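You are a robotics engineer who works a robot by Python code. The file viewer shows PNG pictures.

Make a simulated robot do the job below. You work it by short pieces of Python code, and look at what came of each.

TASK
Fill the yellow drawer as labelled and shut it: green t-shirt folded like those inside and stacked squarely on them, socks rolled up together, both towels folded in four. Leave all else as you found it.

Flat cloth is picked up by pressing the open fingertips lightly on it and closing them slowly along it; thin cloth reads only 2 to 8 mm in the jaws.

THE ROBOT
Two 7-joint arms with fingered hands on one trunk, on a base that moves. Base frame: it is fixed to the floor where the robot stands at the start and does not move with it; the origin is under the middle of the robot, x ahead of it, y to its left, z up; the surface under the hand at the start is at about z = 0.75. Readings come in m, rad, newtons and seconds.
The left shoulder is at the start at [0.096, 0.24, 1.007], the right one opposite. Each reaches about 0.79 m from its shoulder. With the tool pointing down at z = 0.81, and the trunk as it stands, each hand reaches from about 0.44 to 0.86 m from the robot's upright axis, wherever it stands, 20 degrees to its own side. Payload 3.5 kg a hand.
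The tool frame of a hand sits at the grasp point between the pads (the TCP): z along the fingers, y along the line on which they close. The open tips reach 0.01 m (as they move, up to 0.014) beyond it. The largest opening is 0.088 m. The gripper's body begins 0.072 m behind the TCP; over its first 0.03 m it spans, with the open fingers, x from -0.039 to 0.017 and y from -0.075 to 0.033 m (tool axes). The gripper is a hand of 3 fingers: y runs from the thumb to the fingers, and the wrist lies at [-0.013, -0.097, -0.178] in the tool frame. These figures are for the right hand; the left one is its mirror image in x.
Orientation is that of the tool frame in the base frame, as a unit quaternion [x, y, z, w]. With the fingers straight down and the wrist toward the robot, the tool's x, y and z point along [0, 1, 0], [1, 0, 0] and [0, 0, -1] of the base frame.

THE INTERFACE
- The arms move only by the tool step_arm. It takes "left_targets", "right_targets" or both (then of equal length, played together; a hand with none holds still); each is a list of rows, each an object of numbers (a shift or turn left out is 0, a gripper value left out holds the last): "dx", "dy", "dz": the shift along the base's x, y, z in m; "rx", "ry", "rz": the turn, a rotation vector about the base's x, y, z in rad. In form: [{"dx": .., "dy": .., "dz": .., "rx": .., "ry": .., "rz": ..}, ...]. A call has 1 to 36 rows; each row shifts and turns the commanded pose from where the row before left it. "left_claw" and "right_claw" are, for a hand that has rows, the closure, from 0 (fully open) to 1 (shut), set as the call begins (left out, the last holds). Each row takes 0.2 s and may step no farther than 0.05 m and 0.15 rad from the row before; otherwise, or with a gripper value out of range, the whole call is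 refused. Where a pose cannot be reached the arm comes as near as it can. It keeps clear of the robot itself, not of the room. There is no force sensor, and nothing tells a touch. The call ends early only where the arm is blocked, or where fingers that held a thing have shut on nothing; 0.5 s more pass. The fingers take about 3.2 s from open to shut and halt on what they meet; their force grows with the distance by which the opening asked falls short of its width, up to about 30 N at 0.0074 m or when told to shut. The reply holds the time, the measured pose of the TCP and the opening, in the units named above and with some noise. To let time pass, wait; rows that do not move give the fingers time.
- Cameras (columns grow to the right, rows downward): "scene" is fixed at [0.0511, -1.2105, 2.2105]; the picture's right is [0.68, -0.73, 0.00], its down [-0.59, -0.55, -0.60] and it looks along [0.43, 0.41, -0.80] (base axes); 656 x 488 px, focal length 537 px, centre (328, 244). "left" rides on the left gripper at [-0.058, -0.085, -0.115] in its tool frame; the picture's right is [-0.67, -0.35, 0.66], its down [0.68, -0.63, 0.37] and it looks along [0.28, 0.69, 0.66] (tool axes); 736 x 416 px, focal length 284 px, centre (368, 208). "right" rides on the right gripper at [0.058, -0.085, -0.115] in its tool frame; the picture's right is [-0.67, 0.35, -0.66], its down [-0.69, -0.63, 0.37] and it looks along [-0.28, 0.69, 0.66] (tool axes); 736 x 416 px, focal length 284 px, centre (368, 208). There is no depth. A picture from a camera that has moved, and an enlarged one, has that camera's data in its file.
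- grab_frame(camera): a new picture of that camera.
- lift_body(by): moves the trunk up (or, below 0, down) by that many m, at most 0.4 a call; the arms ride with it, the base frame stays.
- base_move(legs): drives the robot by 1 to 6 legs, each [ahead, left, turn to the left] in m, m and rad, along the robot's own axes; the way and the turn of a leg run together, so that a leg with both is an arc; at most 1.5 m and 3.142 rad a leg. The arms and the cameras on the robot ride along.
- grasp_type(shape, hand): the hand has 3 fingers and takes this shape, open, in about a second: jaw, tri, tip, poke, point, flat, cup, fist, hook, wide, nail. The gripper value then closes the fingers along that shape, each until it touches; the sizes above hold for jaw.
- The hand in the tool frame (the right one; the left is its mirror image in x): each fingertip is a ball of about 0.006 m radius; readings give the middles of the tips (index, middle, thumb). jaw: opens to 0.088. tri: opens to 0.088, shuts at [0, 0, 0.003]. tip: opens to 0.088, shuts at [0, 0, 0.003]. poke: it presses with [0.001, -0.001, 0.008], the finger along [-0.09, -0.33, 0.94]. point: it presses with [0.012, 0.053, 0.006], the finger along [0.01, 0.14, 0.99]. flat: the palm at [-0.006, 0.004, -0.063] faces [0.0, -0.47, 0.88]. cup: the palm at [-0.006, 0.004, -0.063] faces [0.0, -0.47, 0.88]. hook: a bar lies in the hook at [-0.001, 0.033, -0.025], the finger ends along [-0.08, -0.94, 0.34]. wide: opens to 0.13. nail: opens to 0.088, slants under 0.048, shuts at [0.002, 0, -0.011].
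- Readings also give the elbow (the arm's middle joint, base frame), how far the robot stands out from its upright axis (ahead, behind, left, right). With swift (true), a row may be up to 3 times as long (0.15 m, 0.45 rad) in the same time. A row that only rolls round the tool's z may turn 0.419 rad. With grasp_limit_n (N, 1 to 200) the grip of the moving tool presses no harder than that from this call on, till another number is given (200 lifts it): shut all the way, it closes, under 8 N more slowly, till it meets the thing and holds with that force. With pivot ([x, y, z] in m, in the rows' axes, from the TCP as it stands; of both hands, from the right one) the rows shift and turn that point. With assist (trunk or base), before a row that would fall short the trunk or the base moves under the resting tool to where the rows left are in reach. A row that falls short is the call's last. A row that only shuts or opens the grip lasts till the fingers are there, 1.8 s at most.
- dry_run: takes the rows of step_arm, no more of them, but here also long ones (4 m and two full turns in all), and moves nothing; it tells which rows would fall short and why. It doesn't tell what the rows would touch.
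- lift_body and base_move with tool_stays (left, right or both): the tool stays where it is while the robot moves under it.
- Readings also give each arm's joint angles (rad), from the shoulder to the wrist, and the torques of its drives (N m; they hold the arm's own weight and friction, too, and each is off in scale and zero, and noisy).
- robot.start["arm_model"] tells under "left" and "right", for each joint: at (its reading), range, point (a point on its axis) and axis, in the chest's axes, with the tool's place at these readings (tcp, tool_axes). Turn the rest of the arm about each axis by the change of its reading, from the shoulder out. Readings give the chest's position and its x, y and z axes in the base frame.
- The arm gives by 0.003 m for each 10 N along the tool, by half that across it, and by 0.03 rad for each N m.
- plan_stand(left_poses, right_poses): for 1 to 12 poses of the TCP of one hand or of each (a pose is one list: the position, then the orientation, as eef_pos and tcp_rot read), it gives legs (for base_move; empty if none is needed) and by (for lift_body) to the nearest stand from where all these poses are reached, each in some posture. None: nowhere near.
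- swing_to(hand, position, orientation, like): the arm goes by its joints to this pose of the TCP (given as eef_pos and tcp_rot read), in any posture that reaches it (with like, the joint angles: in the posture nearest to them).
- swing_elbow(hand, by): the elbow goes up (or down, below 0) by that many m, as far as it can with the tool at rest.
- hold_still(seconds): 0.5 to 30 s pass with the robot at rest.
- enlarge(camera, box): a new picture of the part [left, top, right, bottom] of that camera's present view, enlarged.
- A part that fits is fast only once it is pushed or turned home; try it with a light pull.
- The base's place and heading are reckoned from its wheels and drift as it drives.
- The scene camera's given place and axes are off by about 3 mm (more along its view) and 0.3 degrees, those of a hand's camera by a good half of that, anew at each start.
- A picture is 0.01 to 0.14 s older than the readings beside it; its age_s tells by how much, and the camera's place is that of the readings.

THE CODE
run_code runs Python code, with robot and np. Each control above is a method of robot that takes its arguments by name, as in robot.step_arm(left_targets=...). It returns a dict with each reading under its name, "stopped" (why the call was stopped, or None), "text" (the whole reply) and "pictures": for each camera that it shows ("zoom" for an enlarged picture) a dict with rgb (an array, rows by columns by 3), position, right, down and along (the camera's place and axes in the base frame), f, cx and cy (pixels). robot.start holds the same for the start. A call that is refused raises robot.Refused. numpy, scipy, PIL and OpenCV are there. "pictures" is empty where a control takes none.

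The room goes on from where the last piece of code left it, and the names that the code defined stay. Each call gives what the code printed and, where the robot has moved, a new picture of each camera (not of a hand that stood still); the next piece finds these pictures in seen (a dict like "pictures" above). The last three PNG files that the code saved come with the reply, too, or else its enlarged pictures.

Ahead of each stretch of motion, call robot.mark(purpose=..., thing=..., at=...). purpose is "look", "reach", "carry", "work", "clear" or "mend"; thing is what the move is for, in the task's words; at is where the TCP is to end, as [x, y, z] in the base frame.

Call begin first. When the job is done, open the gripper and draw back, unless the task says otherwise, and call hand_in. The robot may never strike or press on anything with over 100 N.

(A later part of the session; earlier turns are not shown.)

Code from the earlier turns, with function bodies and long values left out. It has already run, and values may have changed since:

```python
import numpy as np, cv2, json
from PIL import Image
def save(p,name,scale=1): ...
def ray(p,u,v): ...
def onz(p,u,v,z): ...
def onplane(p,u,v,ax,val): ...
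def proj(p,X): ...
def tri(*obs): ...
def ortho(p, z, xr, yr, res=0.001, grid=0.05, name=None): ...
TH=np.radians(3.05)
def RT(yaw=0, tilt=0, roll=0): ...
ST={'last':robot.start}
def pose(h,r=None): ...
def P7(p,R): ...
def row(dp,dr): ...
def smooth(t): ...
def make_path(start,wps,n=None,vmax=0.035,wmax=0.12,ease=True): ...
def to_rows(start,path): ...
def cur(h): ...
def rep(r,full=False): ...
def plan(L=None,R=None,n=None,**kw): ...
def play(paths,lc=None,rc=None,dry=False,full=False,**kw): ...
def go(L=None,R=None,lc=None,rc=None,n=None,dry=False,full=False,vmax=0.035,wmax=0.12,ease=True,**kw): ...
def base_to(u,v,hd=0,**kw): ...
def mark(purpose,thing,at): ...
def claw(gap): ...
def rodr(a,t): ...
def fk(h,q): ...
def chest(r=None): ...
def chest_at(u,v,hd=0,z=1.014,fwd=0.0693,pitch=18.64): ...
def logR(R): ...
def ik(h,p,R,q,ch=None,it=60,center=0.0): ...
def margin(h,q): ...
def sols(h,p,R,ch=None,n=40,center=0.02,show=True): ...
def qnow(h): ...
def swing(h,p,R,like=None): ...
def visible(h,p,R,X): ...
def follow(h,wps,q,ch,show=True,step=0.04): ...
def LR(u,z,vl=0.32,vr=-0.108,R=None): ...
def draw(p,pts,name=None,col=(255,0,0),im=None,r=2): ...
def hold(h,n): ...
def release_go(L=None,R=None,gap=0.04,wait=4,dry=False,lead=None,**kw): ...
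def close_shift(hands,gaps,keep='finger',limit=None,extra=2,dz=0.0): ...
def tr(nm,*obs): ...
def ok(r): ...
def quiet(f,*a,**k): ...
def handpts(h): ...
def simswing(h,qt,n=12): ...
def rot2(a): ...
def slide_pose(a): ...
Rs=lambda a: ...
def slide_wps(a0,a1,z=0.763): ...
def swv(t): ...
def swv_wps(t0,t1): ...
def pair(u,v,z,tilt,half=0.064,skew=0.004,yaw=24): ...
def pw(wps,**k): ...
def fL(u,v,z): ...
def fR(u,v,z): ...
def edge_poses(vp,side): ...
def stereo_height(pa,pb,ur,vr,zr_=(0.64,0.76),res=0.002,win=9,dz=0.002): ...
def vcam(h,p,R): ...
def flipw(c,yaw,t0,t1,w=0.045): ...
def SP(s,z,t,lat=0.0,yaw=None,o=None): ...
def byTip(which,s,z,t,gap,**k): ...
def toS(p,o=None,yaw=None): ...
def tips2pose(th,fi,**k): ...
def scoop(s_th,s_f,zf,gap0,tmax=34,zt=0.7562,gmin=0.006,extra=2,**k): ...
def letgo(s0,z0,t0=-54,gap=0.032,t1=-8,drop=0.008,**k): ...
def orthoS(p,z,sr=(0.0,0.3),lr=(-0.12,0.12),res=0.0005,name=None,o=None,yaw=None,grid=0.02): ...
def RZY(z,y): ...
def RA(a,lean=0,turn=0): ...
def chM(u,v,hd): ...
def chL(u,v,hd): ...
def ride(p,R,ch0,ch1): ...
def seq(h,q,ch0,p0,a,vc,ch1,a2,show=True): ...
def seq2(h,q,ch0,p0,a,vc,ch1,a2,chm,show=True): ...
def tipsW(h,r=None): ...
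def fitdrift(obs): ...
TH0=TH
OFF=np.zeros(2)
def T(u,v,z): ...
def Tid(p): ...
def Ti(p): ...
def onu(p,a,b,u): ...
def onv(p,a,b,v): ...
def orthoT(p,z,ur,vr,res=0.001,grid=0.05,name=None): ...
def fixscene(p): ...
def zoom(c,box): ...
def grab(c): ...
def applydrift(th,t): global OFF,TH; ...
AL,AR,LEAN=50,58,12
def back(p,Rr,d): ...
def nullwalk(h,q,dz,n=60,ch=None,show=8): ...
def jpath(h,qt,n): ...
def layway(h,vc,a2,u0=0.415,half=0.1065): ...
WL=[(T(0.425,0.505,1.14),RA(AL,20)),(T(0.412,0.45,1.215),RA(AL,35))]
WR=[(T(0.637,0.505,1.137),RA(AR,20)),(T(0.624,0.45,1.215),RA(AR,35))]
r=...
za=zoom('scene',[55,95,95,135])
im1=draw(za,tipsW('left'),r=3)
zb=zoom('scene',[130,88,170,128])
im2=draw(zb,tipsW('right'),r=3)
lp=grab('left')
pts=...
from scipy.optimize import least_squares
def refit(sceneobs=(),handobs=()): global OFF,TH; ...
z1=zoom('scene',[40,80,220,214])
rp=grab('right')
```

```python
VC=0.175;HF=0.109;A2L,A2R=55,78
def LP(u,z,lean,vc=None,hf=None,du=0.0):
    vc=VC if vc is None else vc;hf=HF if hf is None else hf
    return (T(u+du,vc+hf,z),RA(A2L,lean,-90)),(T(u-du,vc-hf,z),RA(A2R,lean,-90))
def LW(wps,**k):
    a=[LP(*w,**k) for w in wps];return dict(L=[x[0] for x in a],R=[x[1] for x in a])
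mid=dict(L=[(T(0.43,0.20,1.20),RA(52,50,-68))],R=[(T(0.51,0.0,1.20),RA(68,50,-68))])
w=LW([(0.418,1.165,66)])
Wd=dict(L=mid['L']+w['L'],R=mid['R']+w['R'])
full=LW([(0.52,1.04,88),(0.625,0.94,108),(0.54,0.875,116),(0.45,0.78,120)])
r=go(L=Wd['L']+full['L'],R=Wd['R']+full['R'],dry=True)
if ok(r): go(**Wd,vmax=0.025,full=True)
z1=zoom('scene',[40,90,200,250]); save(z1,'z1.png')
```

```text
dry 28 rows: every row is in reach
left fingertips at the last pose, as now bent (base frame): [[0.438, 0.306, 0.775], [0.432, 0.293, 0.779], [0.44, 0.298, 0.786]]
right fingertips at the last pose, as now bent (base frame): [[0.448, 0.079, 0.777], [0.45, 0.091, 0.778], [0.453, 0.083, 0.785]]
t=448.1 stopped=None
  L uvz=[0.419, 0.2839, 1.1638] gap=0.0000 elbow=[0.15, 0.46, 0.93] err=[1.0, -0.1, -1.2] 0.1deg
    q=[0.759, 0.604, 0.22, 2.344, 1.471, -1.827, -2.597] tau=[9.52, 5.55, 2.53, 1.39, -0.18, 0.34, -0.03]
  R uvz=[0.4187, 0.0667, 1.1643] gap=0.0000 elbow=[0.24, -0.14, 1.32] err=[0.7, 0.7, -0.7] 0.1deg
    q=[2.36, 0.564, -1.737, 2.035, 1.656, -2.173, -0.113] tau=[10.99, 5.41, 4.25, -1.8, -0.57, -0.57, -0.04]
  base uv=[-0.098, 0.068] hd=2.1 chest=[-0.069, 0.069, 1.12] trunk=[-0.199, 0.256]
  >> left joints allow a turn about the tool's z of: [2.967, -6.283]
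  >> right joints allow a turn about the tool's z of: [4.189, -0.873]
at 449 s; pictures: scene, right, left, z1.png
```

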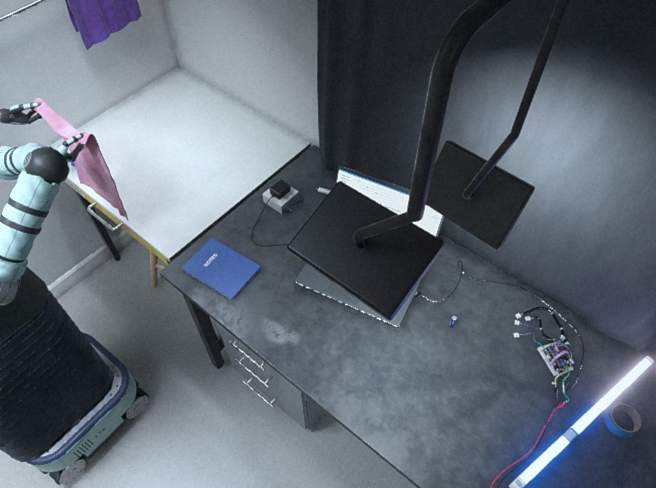

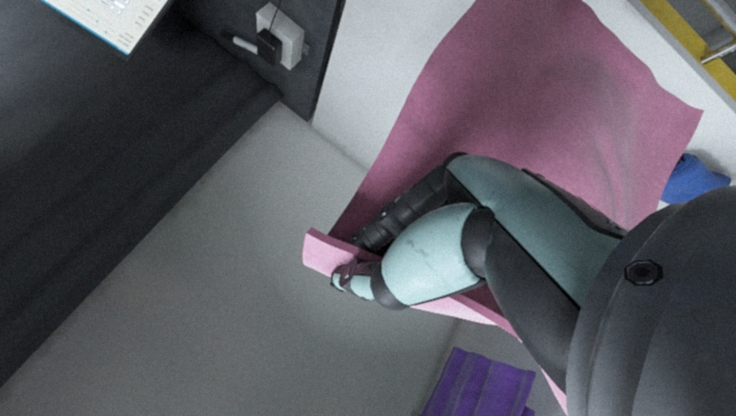

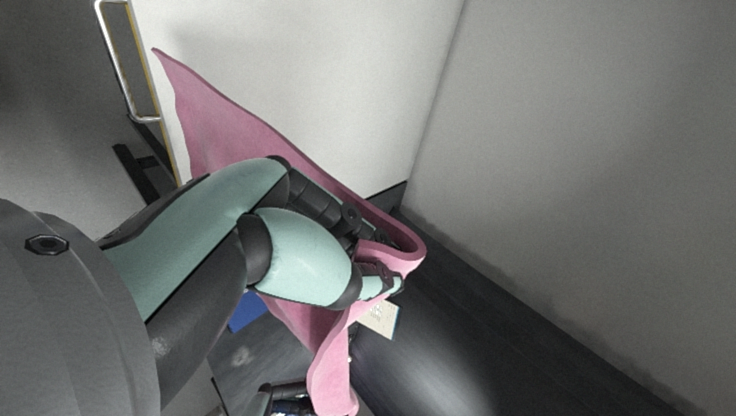

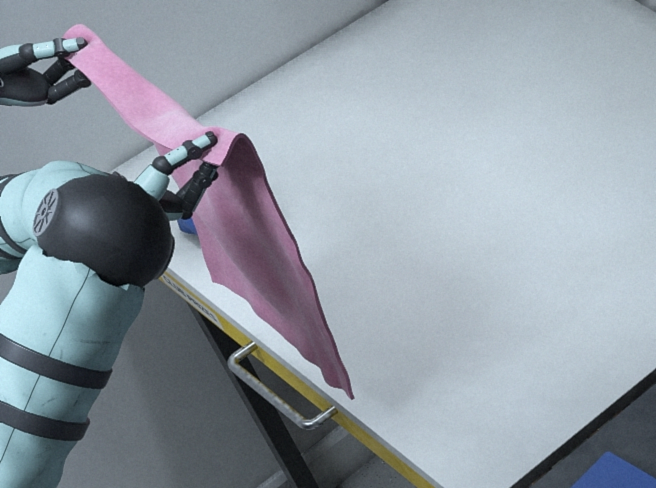

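```python
lp=seen['left'];rp=seen['right']
c1=tr('free L',(z1,211,281),(rp,703,111),(lp,153,48))
for v in(0.035,0.045,0.055): print(np.round(onv(z1,353,398,v),3))
z2=zoom('scene',[40,90,200,250]); print(np.abs(z2['rgb'].astype(int)-z1['rgb']).mean())
save(z2,'z2.png')
```

```text
free L [0.4204 0.3015 0.8122] [0.0048, 0.003, 0.0022]
[0.424 0.035 0.809]
[0.427 0.045 0.798]
[0.431 0.055 0.786]
2.920141318472611
at 450 s; pictures: z2.png
```

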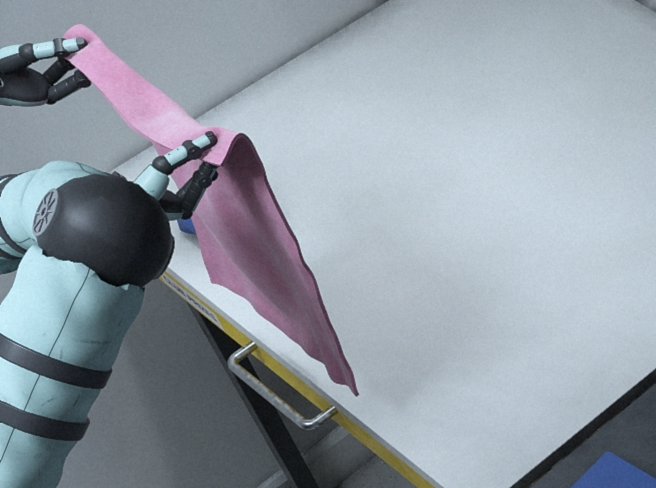

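```python
mark('work','pink towel',T(0.425,VC,0.775))
W=LW([(0.397,1.135,68),(0.402,1.105,72),(0.445,1.085,78),(0.515,1.025,90),(0.598,0.95,106)])
r=go(**W,dry=True)
if ok(r): go(**W,vmax=0.02,full=True)
z1=zoom('scene',[60,110,220,250]); save(z1,'z1.png')
```

```text
dry 11 rows: every row is in reach
left fingertips at the last pose, as now bent (base frame): [[0.587, 0.315, 0.946], [0.58, 0.302, 0.948], [0.586, 0.307, 0.956]]
right fingertips at the last pose, as now bent (base frame): [[0.596, 0.088, 0.948], [0.598, 0.1, 0.949], [0.599, 0.092, 0.957]]
t=455.2 stopped=None
  L uvz=[0.599, 0.2835, 0.9485] gap=0.0000 elbow=[0.22, 0.4, 0.96] err=[1.0, -0.5, -1.5] 0.2deg
    q=[1.009, 0.468, -0.016, 1.299, 1.443, -1.81, -2.848] tau=[14.64, 5.18, 2.9, 4.71, 0.08, 0.33, -0.04]
  R uvz=[0.5982, 0.066, 0.9494] gap=0.0000 elbow=[0.3, -0.12, 1.15] err=[0.2, -0.0, -0.6] 0.3deg
    q=[1.803, 0.353, -1.552, 1.052, 1.532, -1.517, -1.271] tau=[16.38, 5.03, 4.93, -1.0, -0.31, -0.17, -0.1]
  base uv=[-0.098, 0.068] hd=2.1 chest=[-0.068, 0.069, 1.12] trunk=[-0.199, 0.256]
  >> left joints allow a turn about the tool's z of: [5.061, -3.665]
  >> right joints allow a turn about the tool's z of: [3.491, -0.873]
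at 455 s; pictures: scene, right, left, z1.png
```

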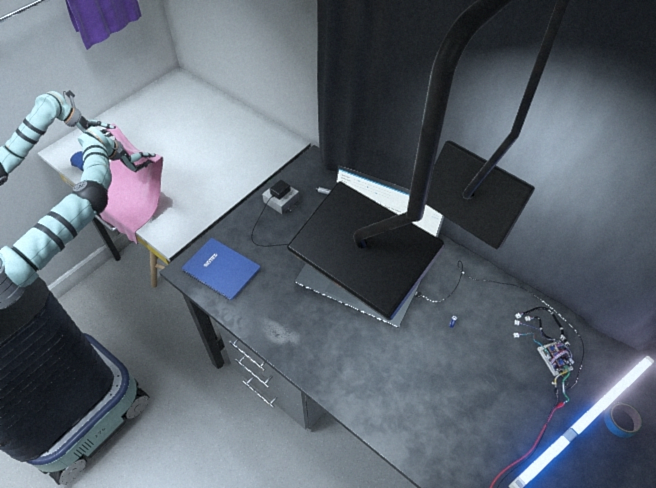

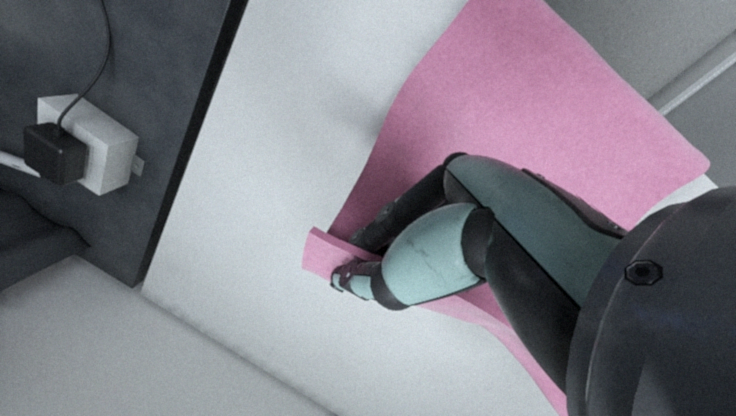

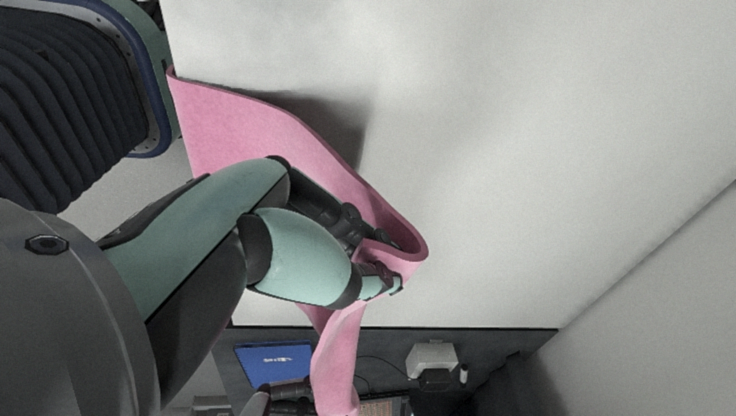

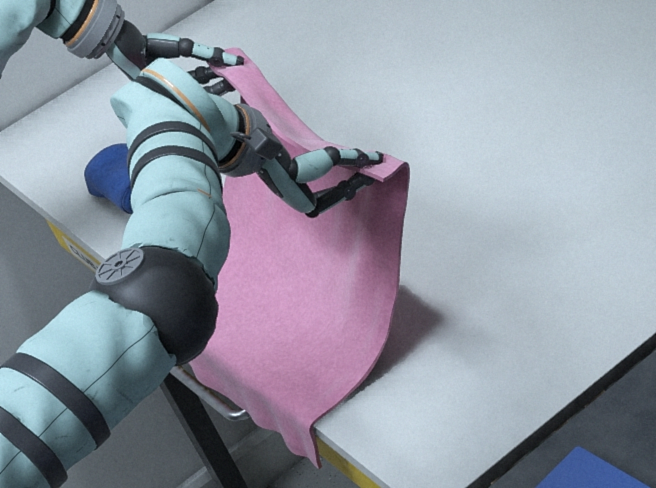

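```python
print('edge cross',np.round(Ti(onz(z1,313,427,0.753)),3))
for v in(0.035,0.045): print('corner',np.round(onv(z1,319,467,v),3))
rp=grab('right');lp=grab('left')
print('left side at edge',np.round(Ti(onz(lp,172,77,0.754)),3),np.round(Ti(onz(lp,230,91,0.754)),3),np.round(Ti(onz(rp,706,172,0.754)),3))
print('right side',np.round(Ti(onz(rp,468,0,0.754)),3),np.round(Ti(onz(z1,345,398,0.754)),3))
```

```text
edge cross [0.425 0.022 0.753]
corner [0.418 0.035 0.683]
corner [0.421 0.045 0.671]
left side at edge [0.421 0.298 0.754] [0.471 0.293 0.754] [0.424 0.303 0.754]
right side [0.453 0.03  0.754] [0.468 0.026 0.754]
at 455 s; pictures: none, as the robot has not moved
```

```python
VC=0.168
W=LW([(0.632,0.945,106)])
r=go(**W,dry=True)
if ok(r): go(**W,vmax=0.012,full=True)
z1=zoom('scene',[70,130,200,250]); save(z1,'z1.png')
```

```text
dry 2 rows: every row is in reach
left fingertips at the last pose, as now bent (base frame): [[0.621, 0.31, 0.941], [0.614, 0.296, 0.945], [0.619, 0.303, 0.951]]
right fingertips at the last pose, as now bent (base frame): [[0.63, 0.083, 0.943], [0.632, 0.095, 0.944], [0.634, 0.087, 0.952]]
t=456.6 stopped=None
  L uvz=[0.6332, 0.2768, 0.9436] gap=0.0000 elbow=[0.24, 0.39, 0.99] err=[1.2, -0.2, -1.4] 0.1deg
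    q=[1.121, 0.436, -0.028, 1.07, 1.377, -1.702, -2.986] tau=[15.42, 5.38, 2.36, 5.43, 0.06, 0.31, -0.02]
  R uvz=[0.6327, 0.0587, 0.9439] gap=0.0000 elbow=[0.29, -0.1, 1.13] err=[0.7, -0.3, -1.1] 0.3deg
    q=[1.773, 0.271, -1.518, 0.803, 1.506, -1.426, -1.466] tau=[16.93, 5.13, 3.94, -0.27, -0.44, -0.09, -0.03]
  base uv=[-0.098, 0.068] hd=2.1 chest=[-0.067, 0.069, 1.12] trunk=[-0.199, 0.256]
  >> left joints allow a turn about the tool's z of: [0.0, -0.873]
  >> right joints allow a turn about the tool's z of: [2.269, -0.349]
at 457 s; pictures: scene, right, left, z1.png
```

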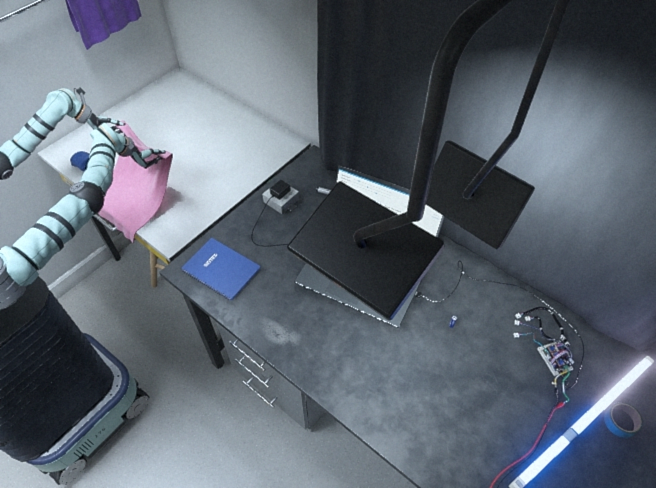

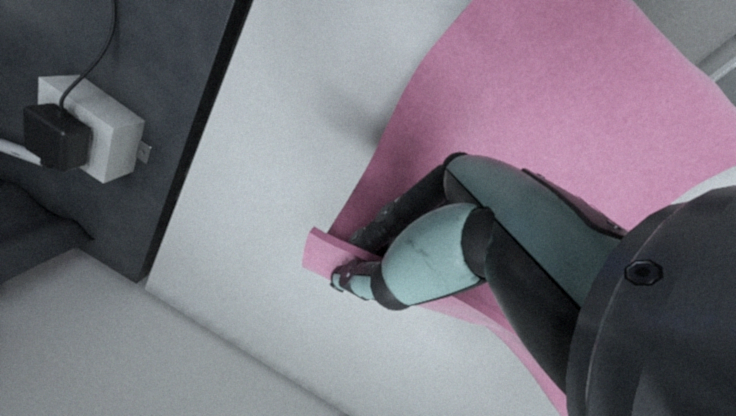

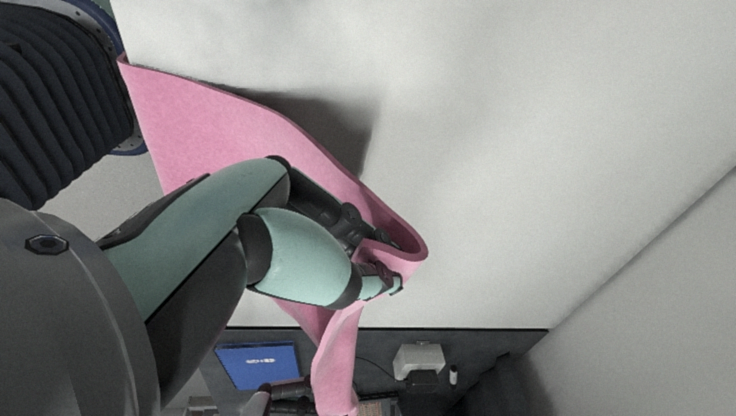

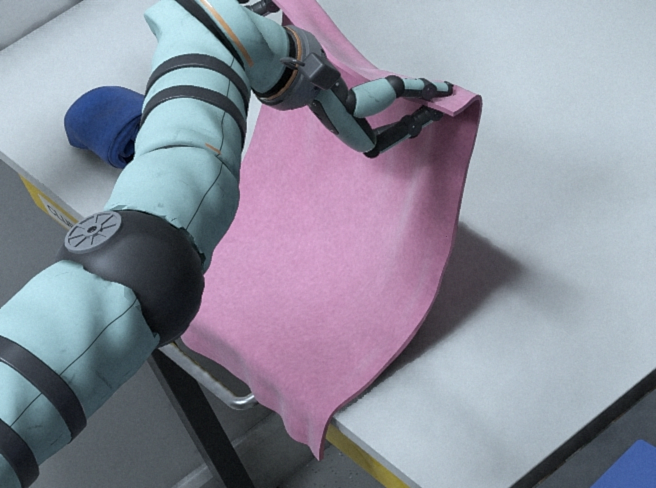

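```python
def overhang(z1,e,c):
    E=Ti(onz(z1,*e,0.753));C=onv(z1,*c,E[1]+0.002);print('edge',np.round(E,3),'corner',np.round(C,3),'len %.3f'%np.linalg.norm(C-E))
overhang(z1,(329,415),(319,460))
W=LW([(0.644,0.972,100)])
r=go(**W,dry=True)
if ok(r): go(**W,vmax=0.012,full=True)
z1=zoom('scene',[70,130,200,250]); save(z1,'z1.png')
```

```text
edge [0.425 0.025 0.753] corner [0.401 0.027 0.712] len 0.047
dry 2 rows: left hand would fall short: row 2 (row 2: joint 7 at its end (1 is at the shoulder); short by 0.012 m and 0.035 rad; another posture of the arm reaches the last pose; with assist the robot looks for a place from which the rows are in reach)
left fingertips at the last pose, as now bent (base frame): [[0.633, 0.311, 0.969], [0.625, 0.297, 0.971], [0.63, 0.303, 0.979]]
right fingertips at the last pose, as now bent (base frame): [[0.642, 0.084, 0.97], [0.644, 0.096, 0.971], [0.644, 0.088, 0.98]]
at 458 s; pictures: scene, z1.png
```

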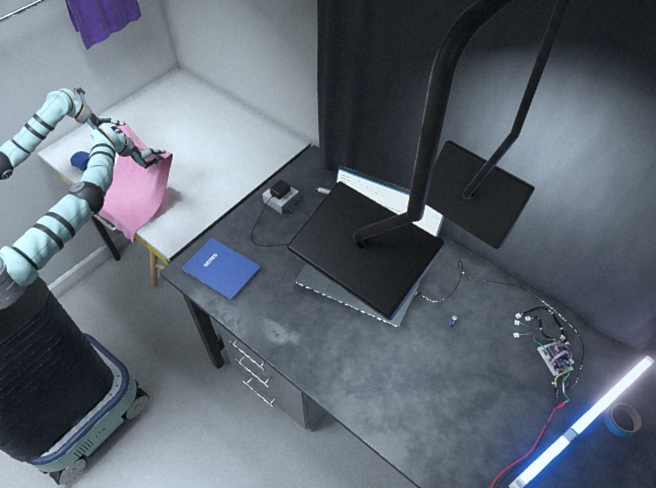

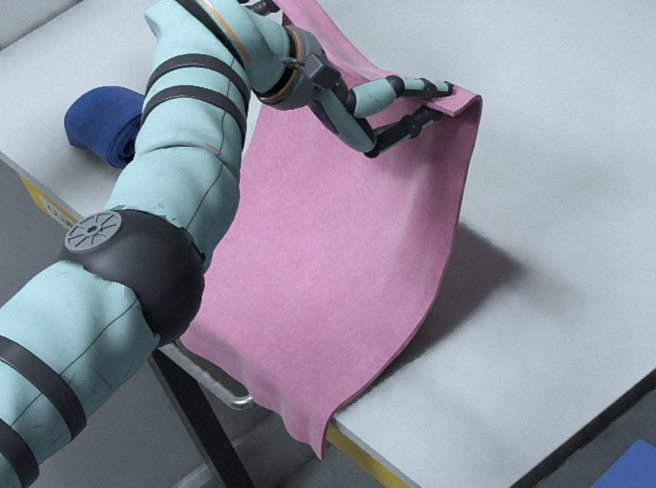

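```python
r=base_to(-0.063,0.068,2.1)
z1=zoom('scene',[70,130,200,250]); save(z1,'z1.png')
```

```text
t=459.3 stopped=None
  L uvz=[0.6701, 0.2775, 0.9431] gap=0.0000 elbow=[0.27, 0.39, 0.99]
  R uvz=[0.6695, 0.0594, 0.9433] gap=0.0000 elbow=[0.33, -0.1, 1.13]
  base uv=[-0.058, 0.069] hd=2.3 chest=[-0.03, 0.07, 1.12] trunk=[-0.199, 0.256]
at 460 s; pictures: scene, right, left, z1.png
```

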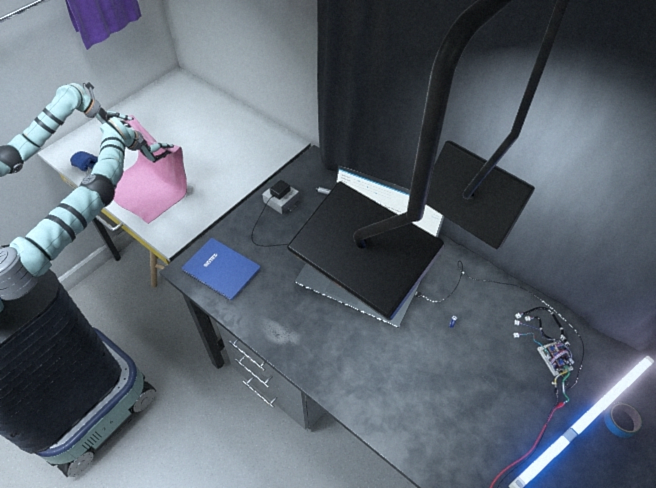

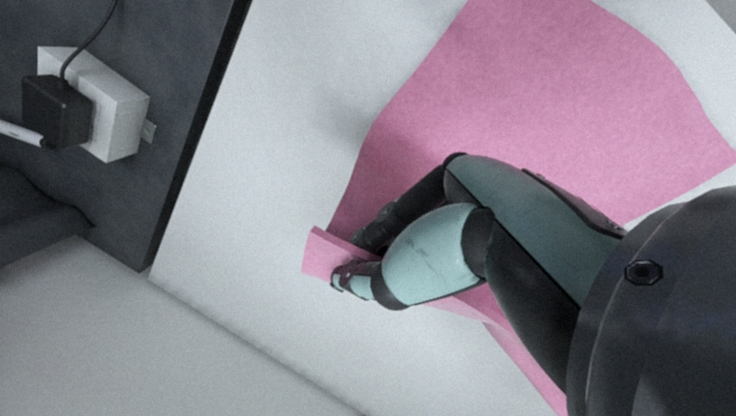

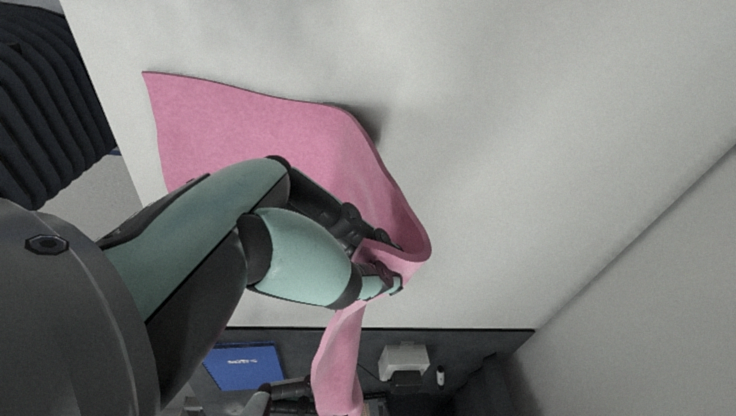

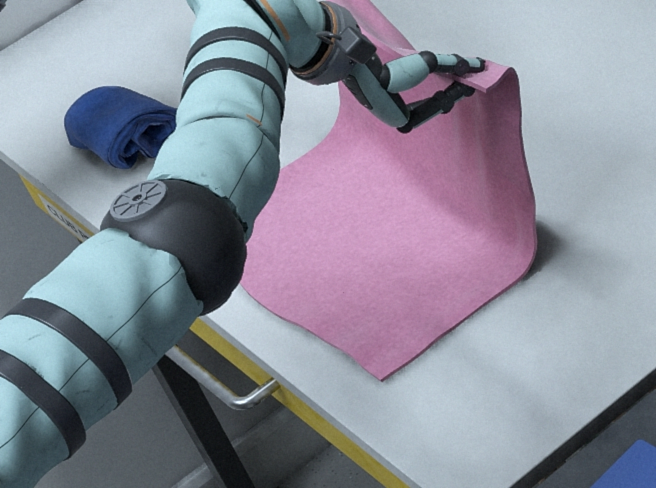

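```python
lp=grab('left');rp=grab('right')
cR=Ti(onz(z1,383,379,0.753));cL=Ti(onz(lp,143,72,0.753));print(np.round(cR,4),np.round(cL,4))
print('sides',np.round(Ti(onz(z1,520,280,0.753)),3),np.round(Ti(onz(lp,300,101,0.753)),3))
a=orthoT(z1,0.753,(0.4,0.75),(-0.05,0.38),res=0.001,grid=0.05);b=orthoT(lp,0.753,(0.4,0.75),(-0.05,0.38),res=0.001,grid=0.05);c=orthoT(rp,0.753,(0.4,0.75),(-0.05,0.38),res=0.001,grid=0.05)
Image.fromarray(np.hstack([a,b,c])).save('o.png')
# held corners in the tool frames
cr=tr('held R',(z1,487,90),(rp,303,268));print('rel',np.round(cr-Ti(pose('right')[0]),4))
zs_=zoom('scene',[100,100,160,150]);save(zs_,'z2.png')
```

```text
[0.4793 0.0208 0.753 ] [0.4691 0.2932 0.753 ]
sides [0.629 0.018 0.753] [0.607 0.288 0.753]
held R [0.6678 0.0358 0.9556] [0.009, 0.009]
rel [-0.0017 -0.0237  0.0123]
at 460 s; pictures: o.png, z2.png
```

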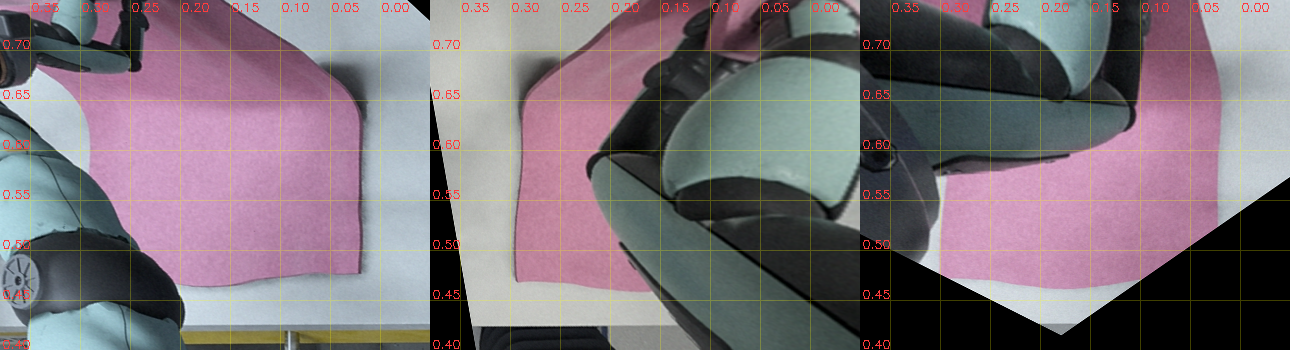

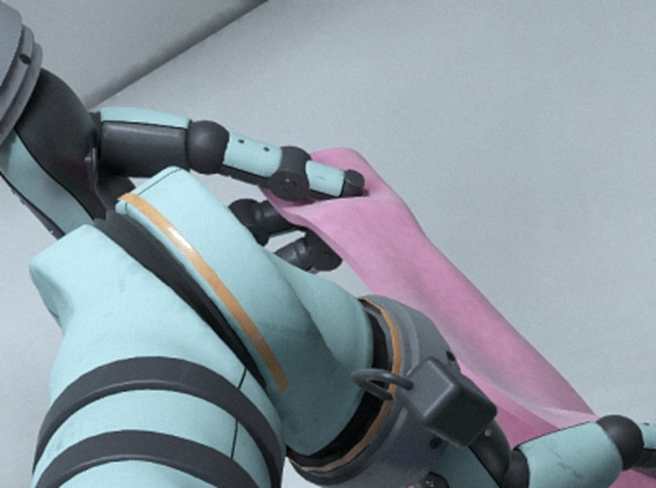

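```python
VC=0.157;HF=0.114;A2L=52
W=LW([(0.60,0.90,114),(0.53,0.835,121),(0.495,0.782,125)],du=-0.0045)
r=go(**W,dry=True)
if ok(r): go(**W,vmax=0.02,full=True)
z1=zoom('scene',[80,140,200,240]); save(z1,'z1.png')
```

```text
dry 9 rows: every row is in reach
left fingertips at the last pose, as now bent (base frame): [[0.477, 0.295, 0.778], [0.47, 0.282, 0.785], [0.478, 0.288, 0.789]]
right fingertips at the last pose, as now bent (base frame): [[0.496, 0.059, 0.781], [0.499, 0.071, 0.781], [0.503, 0.063, 0.789]]
t=464.1 stopped=None
  L uvz=[0.489, 0.2707, 0.7831] gap=0.0000 elbow=[0.15, 0.42, 0.87] err=[-1.5, -0.3, 1.1] 0.2deg
    q=[0.572, 0.447, -0.098, 1.604, 1.583, -1.95, -2.662] tau=[9.98, 5.22, 3.35, 4.58, 0.0, 0.09, 0.01]
  R uvz=[0.4983, 0.0433, 0.783] gap=0.0000 elbow=[0.33, -0.16, 1.08] err=[-1.2, 0.3, 1.0] 0.2deg
    q=[1.571, 0.417, -1.642, 1.414, 1.592, -1.538, -1.04] tau=[14.77, 3.45, 5.29, 0.38, -0.19, -0.29, -0.01]
  base uv=[-0.058, 0.069] hd=2.3 chest=[-0.033, 0.07, 1.12] trunk=[-0.199, 0.256]
  >> left joints allow a turn about the tool's z of: [4.887, -3.491]
  >> right joints allow a turn about the tool's z of: [3.316, -3.316]
at 464 s; pictures: scene, right, left, z1.png
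```

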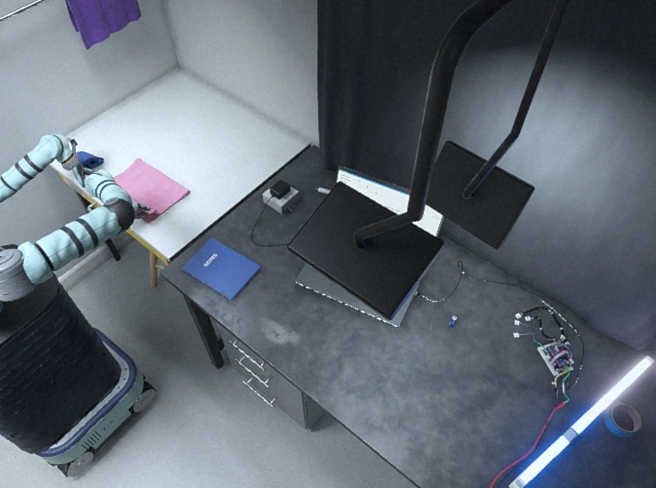

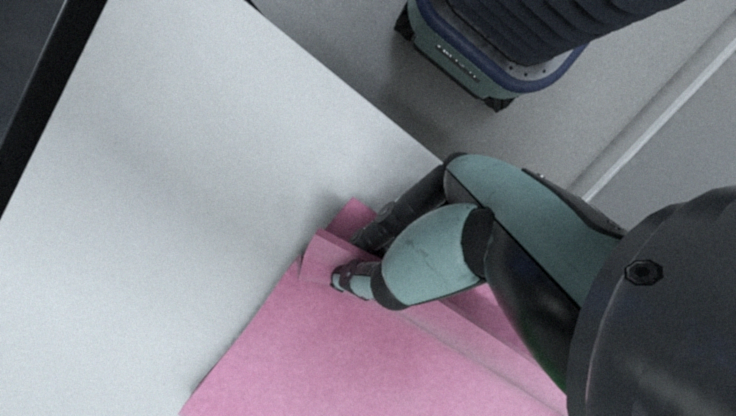

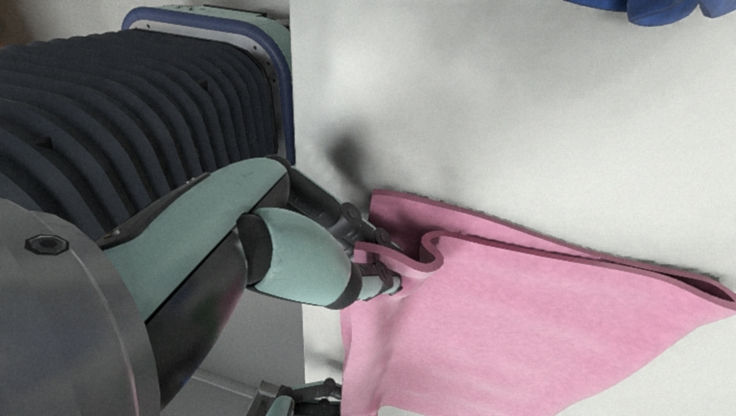

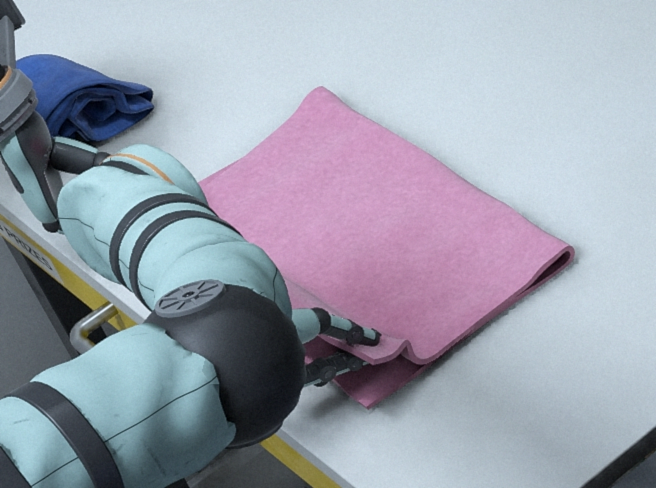

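```python
lp=grab('left');rp=grab('right')
print('fold R',np.round(Ti(onz(z1,575,252,0.759)),4),'fold L',np.round(Ti(onz(z1,322,88,0.763)),4))
print('bottom R',np.round(Ti(onz(z1,370,407,0.753)),4),np.round(Ti(onz(rp,354,197,0.753)),4),'bottom L',np.round(Ti(onz(lp,371,192,0.753)),4))
z2=zoom('scene',[135,195,170,225]);save(z2,'z2.png')
z3=zoom('left',[330,170,500,300]);save(z3,'z3.png')
z4=zoom('right',[260,170,430,300]);save(z4,'z4.png')
```

```text
fold R [0.6691 0.0159 0.759 ] fold L [0.6544 0.2943 0.763 ]
bottom R [0.4789 0.0198 0.753 ] [0.4748 0.0254 0.753 ] bottom L [0.4729 0.2904 0.753 ]
at 464 s; pictures: z2.png, z3.png, z4.png
```

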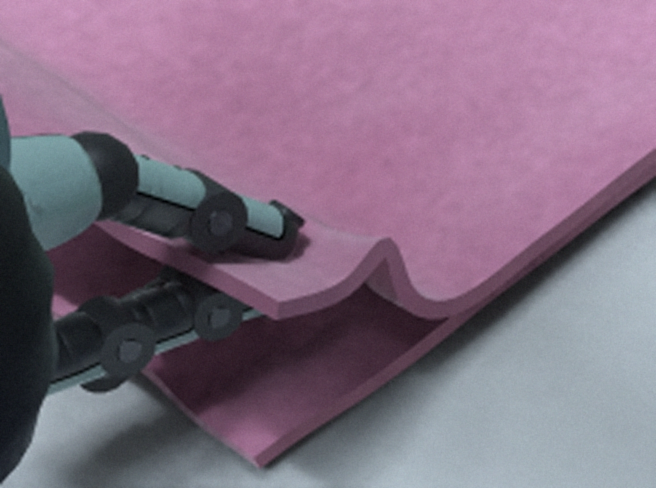

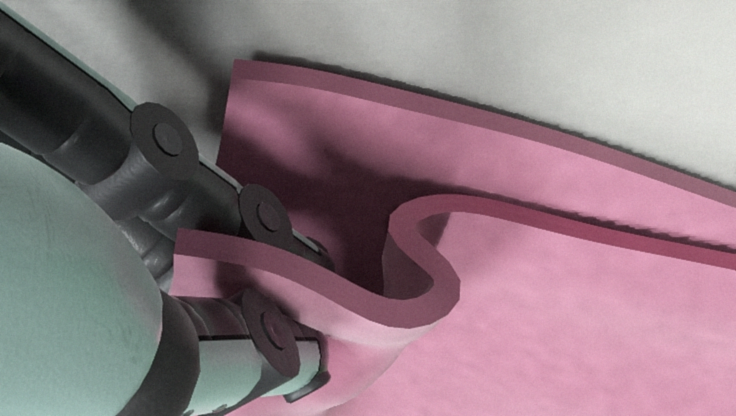

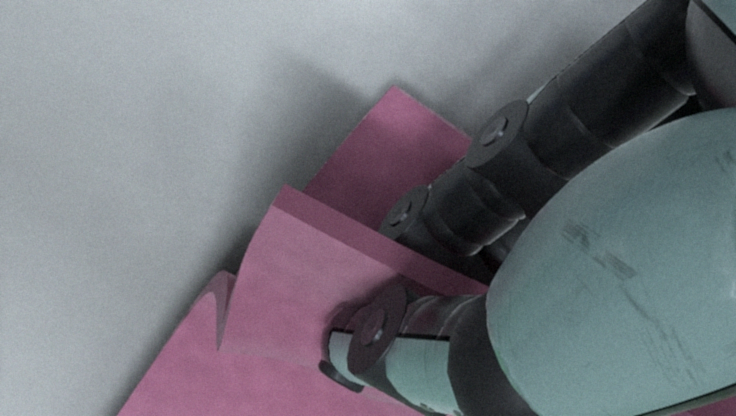

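```python
for a2 in(52,44,36):
    A2L=a2
    W1=LW([(0.535,0.868,120),(0.615,0.922,114),(0.685,0.93,110),(0.70,0.912,112)],du=-0.0045)
    W2=LW([(0.63,0.912,116),(0.555,0.868,121),(0.497,0.785,125)],du=-0.0045)
    r=go(L=W1['L']+W2['L'],R=W1['R']+W2['R'],dry=True)
    if ok(r): break
if ok(r):
    mark('mend','pink towel',T(0.497,VC,0.78))
    go(**W1,vmax=0.025,full=True)
    z0=zoom('scene',[90,130,220,240]); save(z0,'z0.png')
    go(**W2,vmax=0.02,full=True)
    z1=zoom('scene',[80,140,200,240]); save(z1,'z1.png')
```

```text
dry 18 rows: left hand would fall short: row 9 (row 9: joint 7 at its end (1 is at the shoulder); short by 0.024 m and 0.017 rad; another posture of the arm reaches the last pose; with assist the robot looks for a place from which the rows are in reach)
right hand would fall short: row 9 (row 9: the arm is stretched; short by 0.007 m and 0.0 rad; another posture of the arm reaches the last pose; with assist the robot looks for a place from which the rows are in reach)
left fingertips at the last pose, as now bent (base frame): [[0.479, 0.295, 0.781], [0.473, 0.283, 0.787], [0.48, 0.288, 0.792]]
right fingertips at the last pose, as now bent (base frame): [[0.498, 0.059, 0.784], [0.501, 0.071, 0.784], [0.504, 0.063, 0.791]]
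dry 18 rows: left hand would fall short: row 8, 9 (row 8: joint 7 at its end (1 is at the shoulder); short by 0.025 m and 0.017 rad; another posture of the arm reaches the last pose; with assist the robot looks for a place from which the rows are in reach)
right hand would fall short: row 9 (row 9: the arm is stretched; short by 0.007 m and 0.0 rad; another posture of the arm reaches the last pose; with assist the robot looks for a place from which the rows are in reach)
left fingertips at the last pose, as now bent (base frame): [[0.479, 0.294, 0.781], [0.472, 0.283, 0.788], [0.48, 0.288, 0.792]]
right fingertips at the last pose, as now bent (base frame): [[0.498, 0.059, 0.784], [0.501, 0.071, 0.784], [0.504, 0.063, 0.791]]
dry 18 rows: left hand would fall short: row 7, 8, 9 (row 7: joint 7 at its end (1 is at the shoulder); short by 0.012 m and 0.017 rad; another posture of the arm reaches the last pose; with assist the robot looks for a place from which the rows are in reach)
right hand would fall short: row 9 (row 9: the arm is stretched; short by 0.007 m and 0.0 rad; another posture of the arm reaches the last pose; with assist the robot looks for a place from which the rows are in reach)
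left fingertips at the last pose, as now bent (base frame): [[0.48, 0.293, 0.781], [0.471, 0.284, 0.788], [0.479, 0.288, 0.792]]
right fingertips at the last pose, as now bent (base frame): [[0.498, 0.059, 0.784], [0.501, 0.071, 0.784], [0.504, 0.063, 0.791]]
at 464 s; pictures: scene
```

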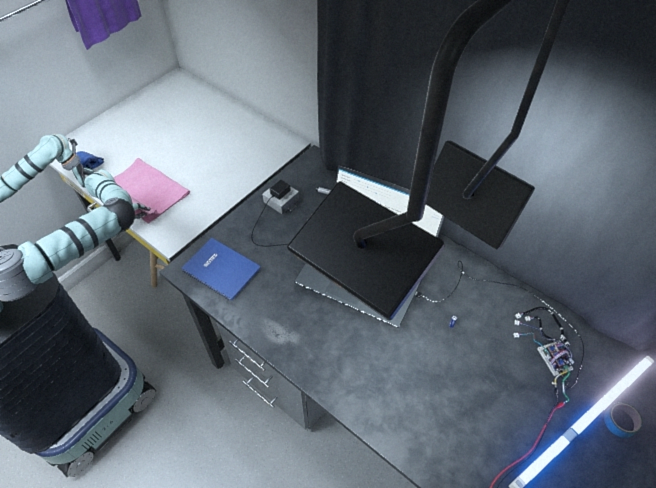

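```python
mark('mend','pink towel',T(0.497,VC,0.78))
r=base_to(0.055,0.06,2.3,tool_stays='both');rep(r,True)
A2L=54
W1=LW([(0.535,0.868,120),(0.615,0.922,114),(0.685,0.93,110),(0.70,0.912,112)],du=-0.0045)
W2=LW([(0.63,0.912,116),(0.555,0.868,121),(0.497,0.785,125)],du=-0.0045)
r=go(L=W1['L']+W2['L'],R=W1['R']+W2['R'],dry=True)
if ok(r):
    go(**W1,vmax=0.025,full=True)
    z0=zoom('scene',[90,130,220,240]); save(z0,'z0.png')
```

```text
t=467.1 stopped=None
  L uvz=[0.4904, 0.2716, 0.7838] gap=0.0000 elbow=[0.16, 0.45, 0.85]
  R uvz=[0.4993, 0.0429, 0.7836] gap=0.0000 elbow=[0.45, -0.16, 1.09]
  base uv=[0.056, 0.059] hd=2.0 chest=[0.081, 0.06, 1.12] trunk=[-0.199, 0.256]
t=467.1 stopped=None
  L uvz=[0.4904, 0.2716, 0.7838] gap=0.0000 elbow=[0.16, 0.45, 0.85]
    q=[0.239, 0.527, -0.072, 2.044, 1.646, -1.981, -2.529] tau=[6.09, 5.0, 3.43, 4.06, -0.16, 0.05, -0.01]
  R uvz=[0.4993, 0.0429, 0.7836] gap=0.0000 elbow=[0.45, -0.16, 1.09]
    q=[1.62, 0.414, -1.738, 1.812, 1.588, -1.656, -0.585] tau=[12.18, 3.46, 5.21, 0.94, -0.02, -0.26, -0.05]
  base uv=[0.056, 0.059] hd=2.0 chest=[0.081, 0.06, 1.12] trunk=[-0.199, 0.256]
dry 18 rows: every row is in reach
left fingertips at the last pose, as now bent (base frame): [[0.48, 0.295, 0.78], [0.474, 0.283, 0.785], [0.482, 0.288, 0.79]]
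right fingertips at the last pose, as now bent (base frame): [[0.5, 0.059, 0.782], [0.502, 0.071, 0.783], [0.506, 0.064, 0.79]]
t=470.4 stopped=None
  L uvz=[0.6964, 0.27, 0.9117] gap=0.0000 elbow=[0.34, 0.41, 0.93] err=[0.9, -1.0, -0.3] 0.4deg
    q=[0.864, 0.49, -0.045, 1.487, 1.566, -1.932, -2.691] tau=[12.79, 5.78, 3.21, 4.56, -0.11, 0.15, 0.02]
  R uvz=[0.7054, 0.0431, 0.9116] gap=0.0000 elbow=[0.45, -0.16, 1.14] err=[0.9, 0.1, -0.4] 0.1deg
    q=[1.747, 0.436, -1.55, 1.264, 1.587, -1.593, -1.152] tau=[16.35, 5.02, 5.17, -0.02, -0.4, -0.27, 0.0]
  base uv=[0.055, 0.059] hd=2.0 chest=[0.083, 0.06, 1.12] trunk=[-0.199, 0.256]
  >> left joints allow a turn about the tool's z of: [5.061, -3.491]
  >> right joints allow a turn about the tool's z of: [3.491, -3.142]
at 471 s; pictures: scene, right, left, z0.png
```

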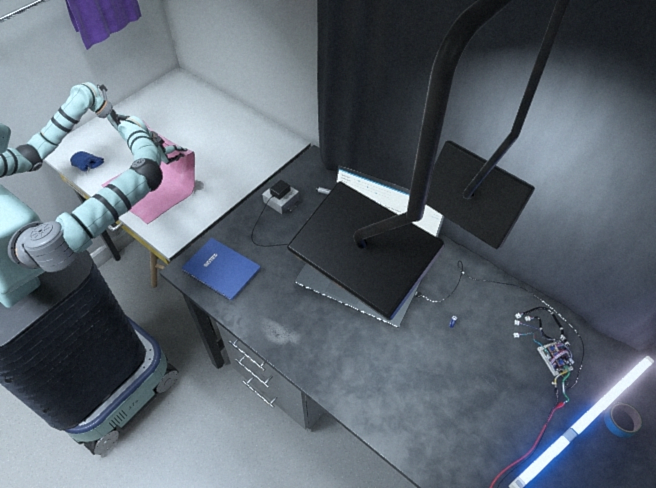

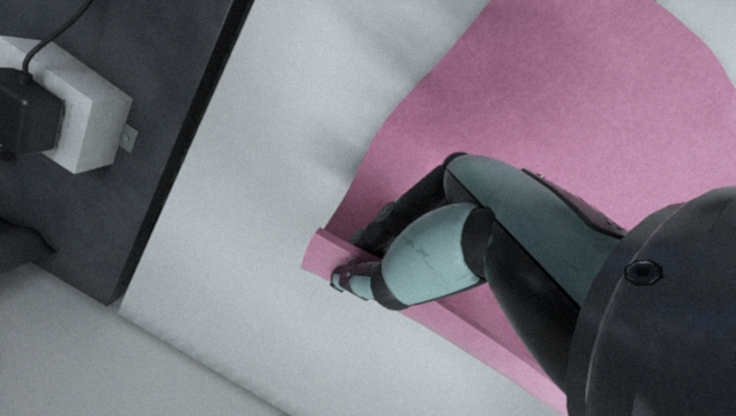

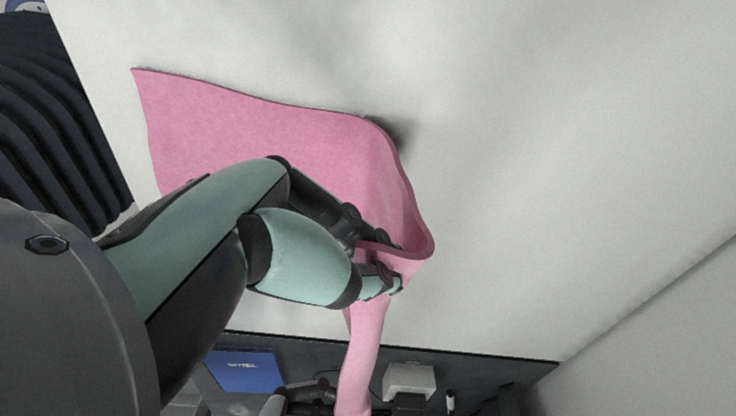

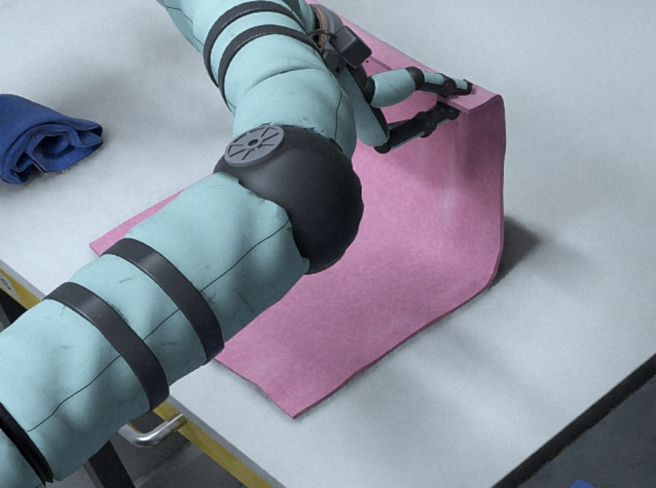

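```python
lp=grab('left')
print(np.round(Ti(onz(z0,295,416,0.753)),4),np.round(Ti(onz(z0,90,245,0.753)),4),np.round(Ti(onz(lp,132,69,0.753)),4))
mark('work','pink towel',T(0.497,VC,0.78))
W2=LW([(0.635,0.915,116),(0.555,0.872,121),(0.507,0.81,124),(0.497,0.783,125)],du=-0.0045)
go(**W2,vmax=0.02,full=True)
z1=zoom('scene',[100,150,210,235]); save(z1,'z1.png')
```

```text
[0.4754 0.0213 0.753 ] [0.4812 0.2961 0.753 ] [0.4759 0.2935 0.753 ]
t=474.4 stopped=None
  L uvz=[0.4927, 0.2709, 0.7831] gap=0.0000 elbow=[0.16, 0.45, 0.85] err=[0.2, -0.1, 0.1] 0.3deg
    q=[0.244, 0.522, -0.086, 2.056, 1.607, -1.983, -2.496] tau=[6.18, 5.02, 3.51, 4.48, -0.01, 0.04, 0.05]
  R uvz=[0.5021, 0.0434, 0.7825] gap=0.0000 elbow=[0.45, -0.16, 1.09] err=[0.6, 0.4, -0.5] 0.2deg
    q=[1.616, 0.41, -1.735, 1.796, 1.595, -1.658, -0.6] tau=[12.64, 2.9, 5.21, 1.22, -0.05, -0.3, -0.06]
  base uv=[0.055, 0.059] hd=2.0 chest=[0.081, 0.06, 1.12] trunk=[-0.199, 0.256]
  >> left joints allow a turn about the tool's z of: [3.84, -3.491]
  >> right joints allow a turn about the tool's z of: [3.665, -1.571]
at 474 s; pictures: scene, right, left, z1.png
```

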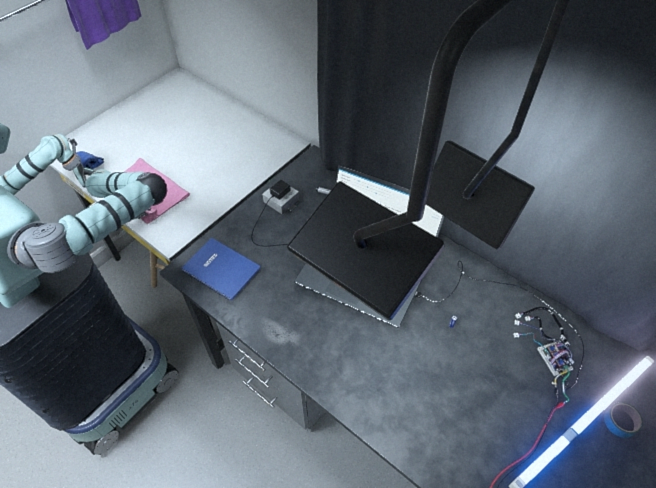

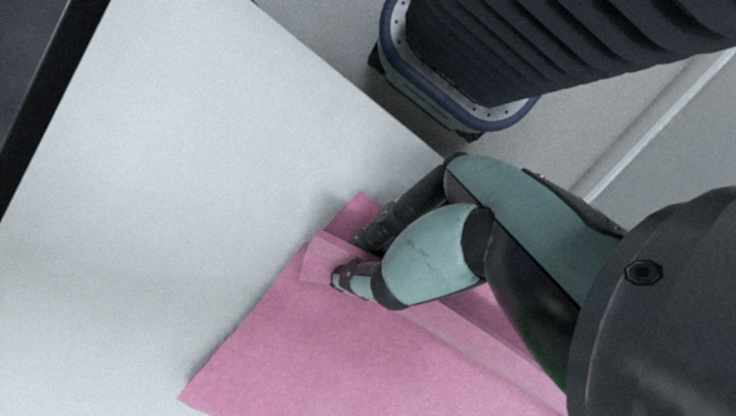

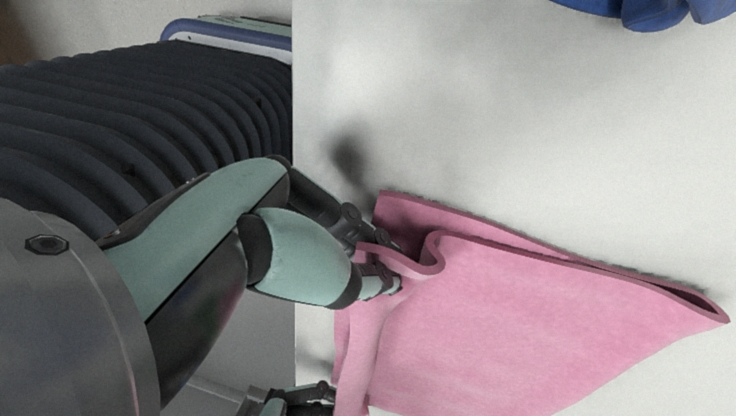

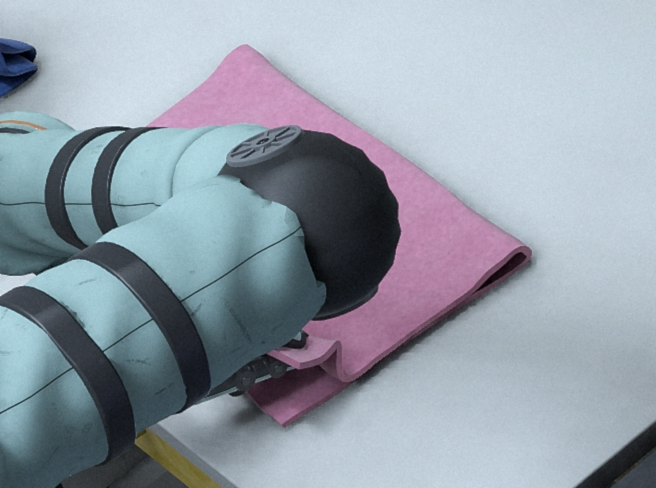

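```python
z3=zoom('left',[330,150,736,380]);save(z3,'z3.png')
z2=zoom('scene',[135,180,195,225]);save(z2,'z2.png')
lp=grab('left')
top=[(356,247),(385,252),(405,262),(422,270),(436,267),(438,257),(427,245),(428,236),(440,233),(480,241),(560,254),(640,277),(690,297),(724,319)]
for v in(0.285,0.292):
    P=np.array([onv(lp,*a,v) for a in top]);print(v,np.round(P[:,[0,2]],3).tolist(),np.linalg.norm(np.diff(P,axis=0),axis=1).sum())
print(Ti(onz(lp,381,193,0.752)),Ti(onz(lp,700,290,0.752)))
```

```text
0.285 [[0.479, 0.793], [0.493, 0.79], [0.503, 0.793], [0.512, 0.795], [0.518, 0.79], [0.519, 0.783], [0.513, 0.777], [0.513, 0.77], [0.519, 0.765], [0.541, 0.762], [0.586, 0.754], [0.628, 0.754], [0.65, 0.759], [0.66, 0.769]] 0.21807709011008486
0.292 [[0.48, 0.799], [0.493, 0.797], [0.503, 0.8], [0.51, 0.801], [0.516, 0.797], [0.517, 0.791], [0.511, 0.785], [0.511, 0.778], [0.517, 0.774], [0.538, 0.771], [0.579, 0.763], [0.618, 0.764], [0.639, 0.768], [0.648, 0.777]] 0.20272166267345393
[0.4817983 0.2910882 0.752    ] [0.65894597 0.28570159 0.752     ]
at 474 s; pictures: z3.png, z2.png
```

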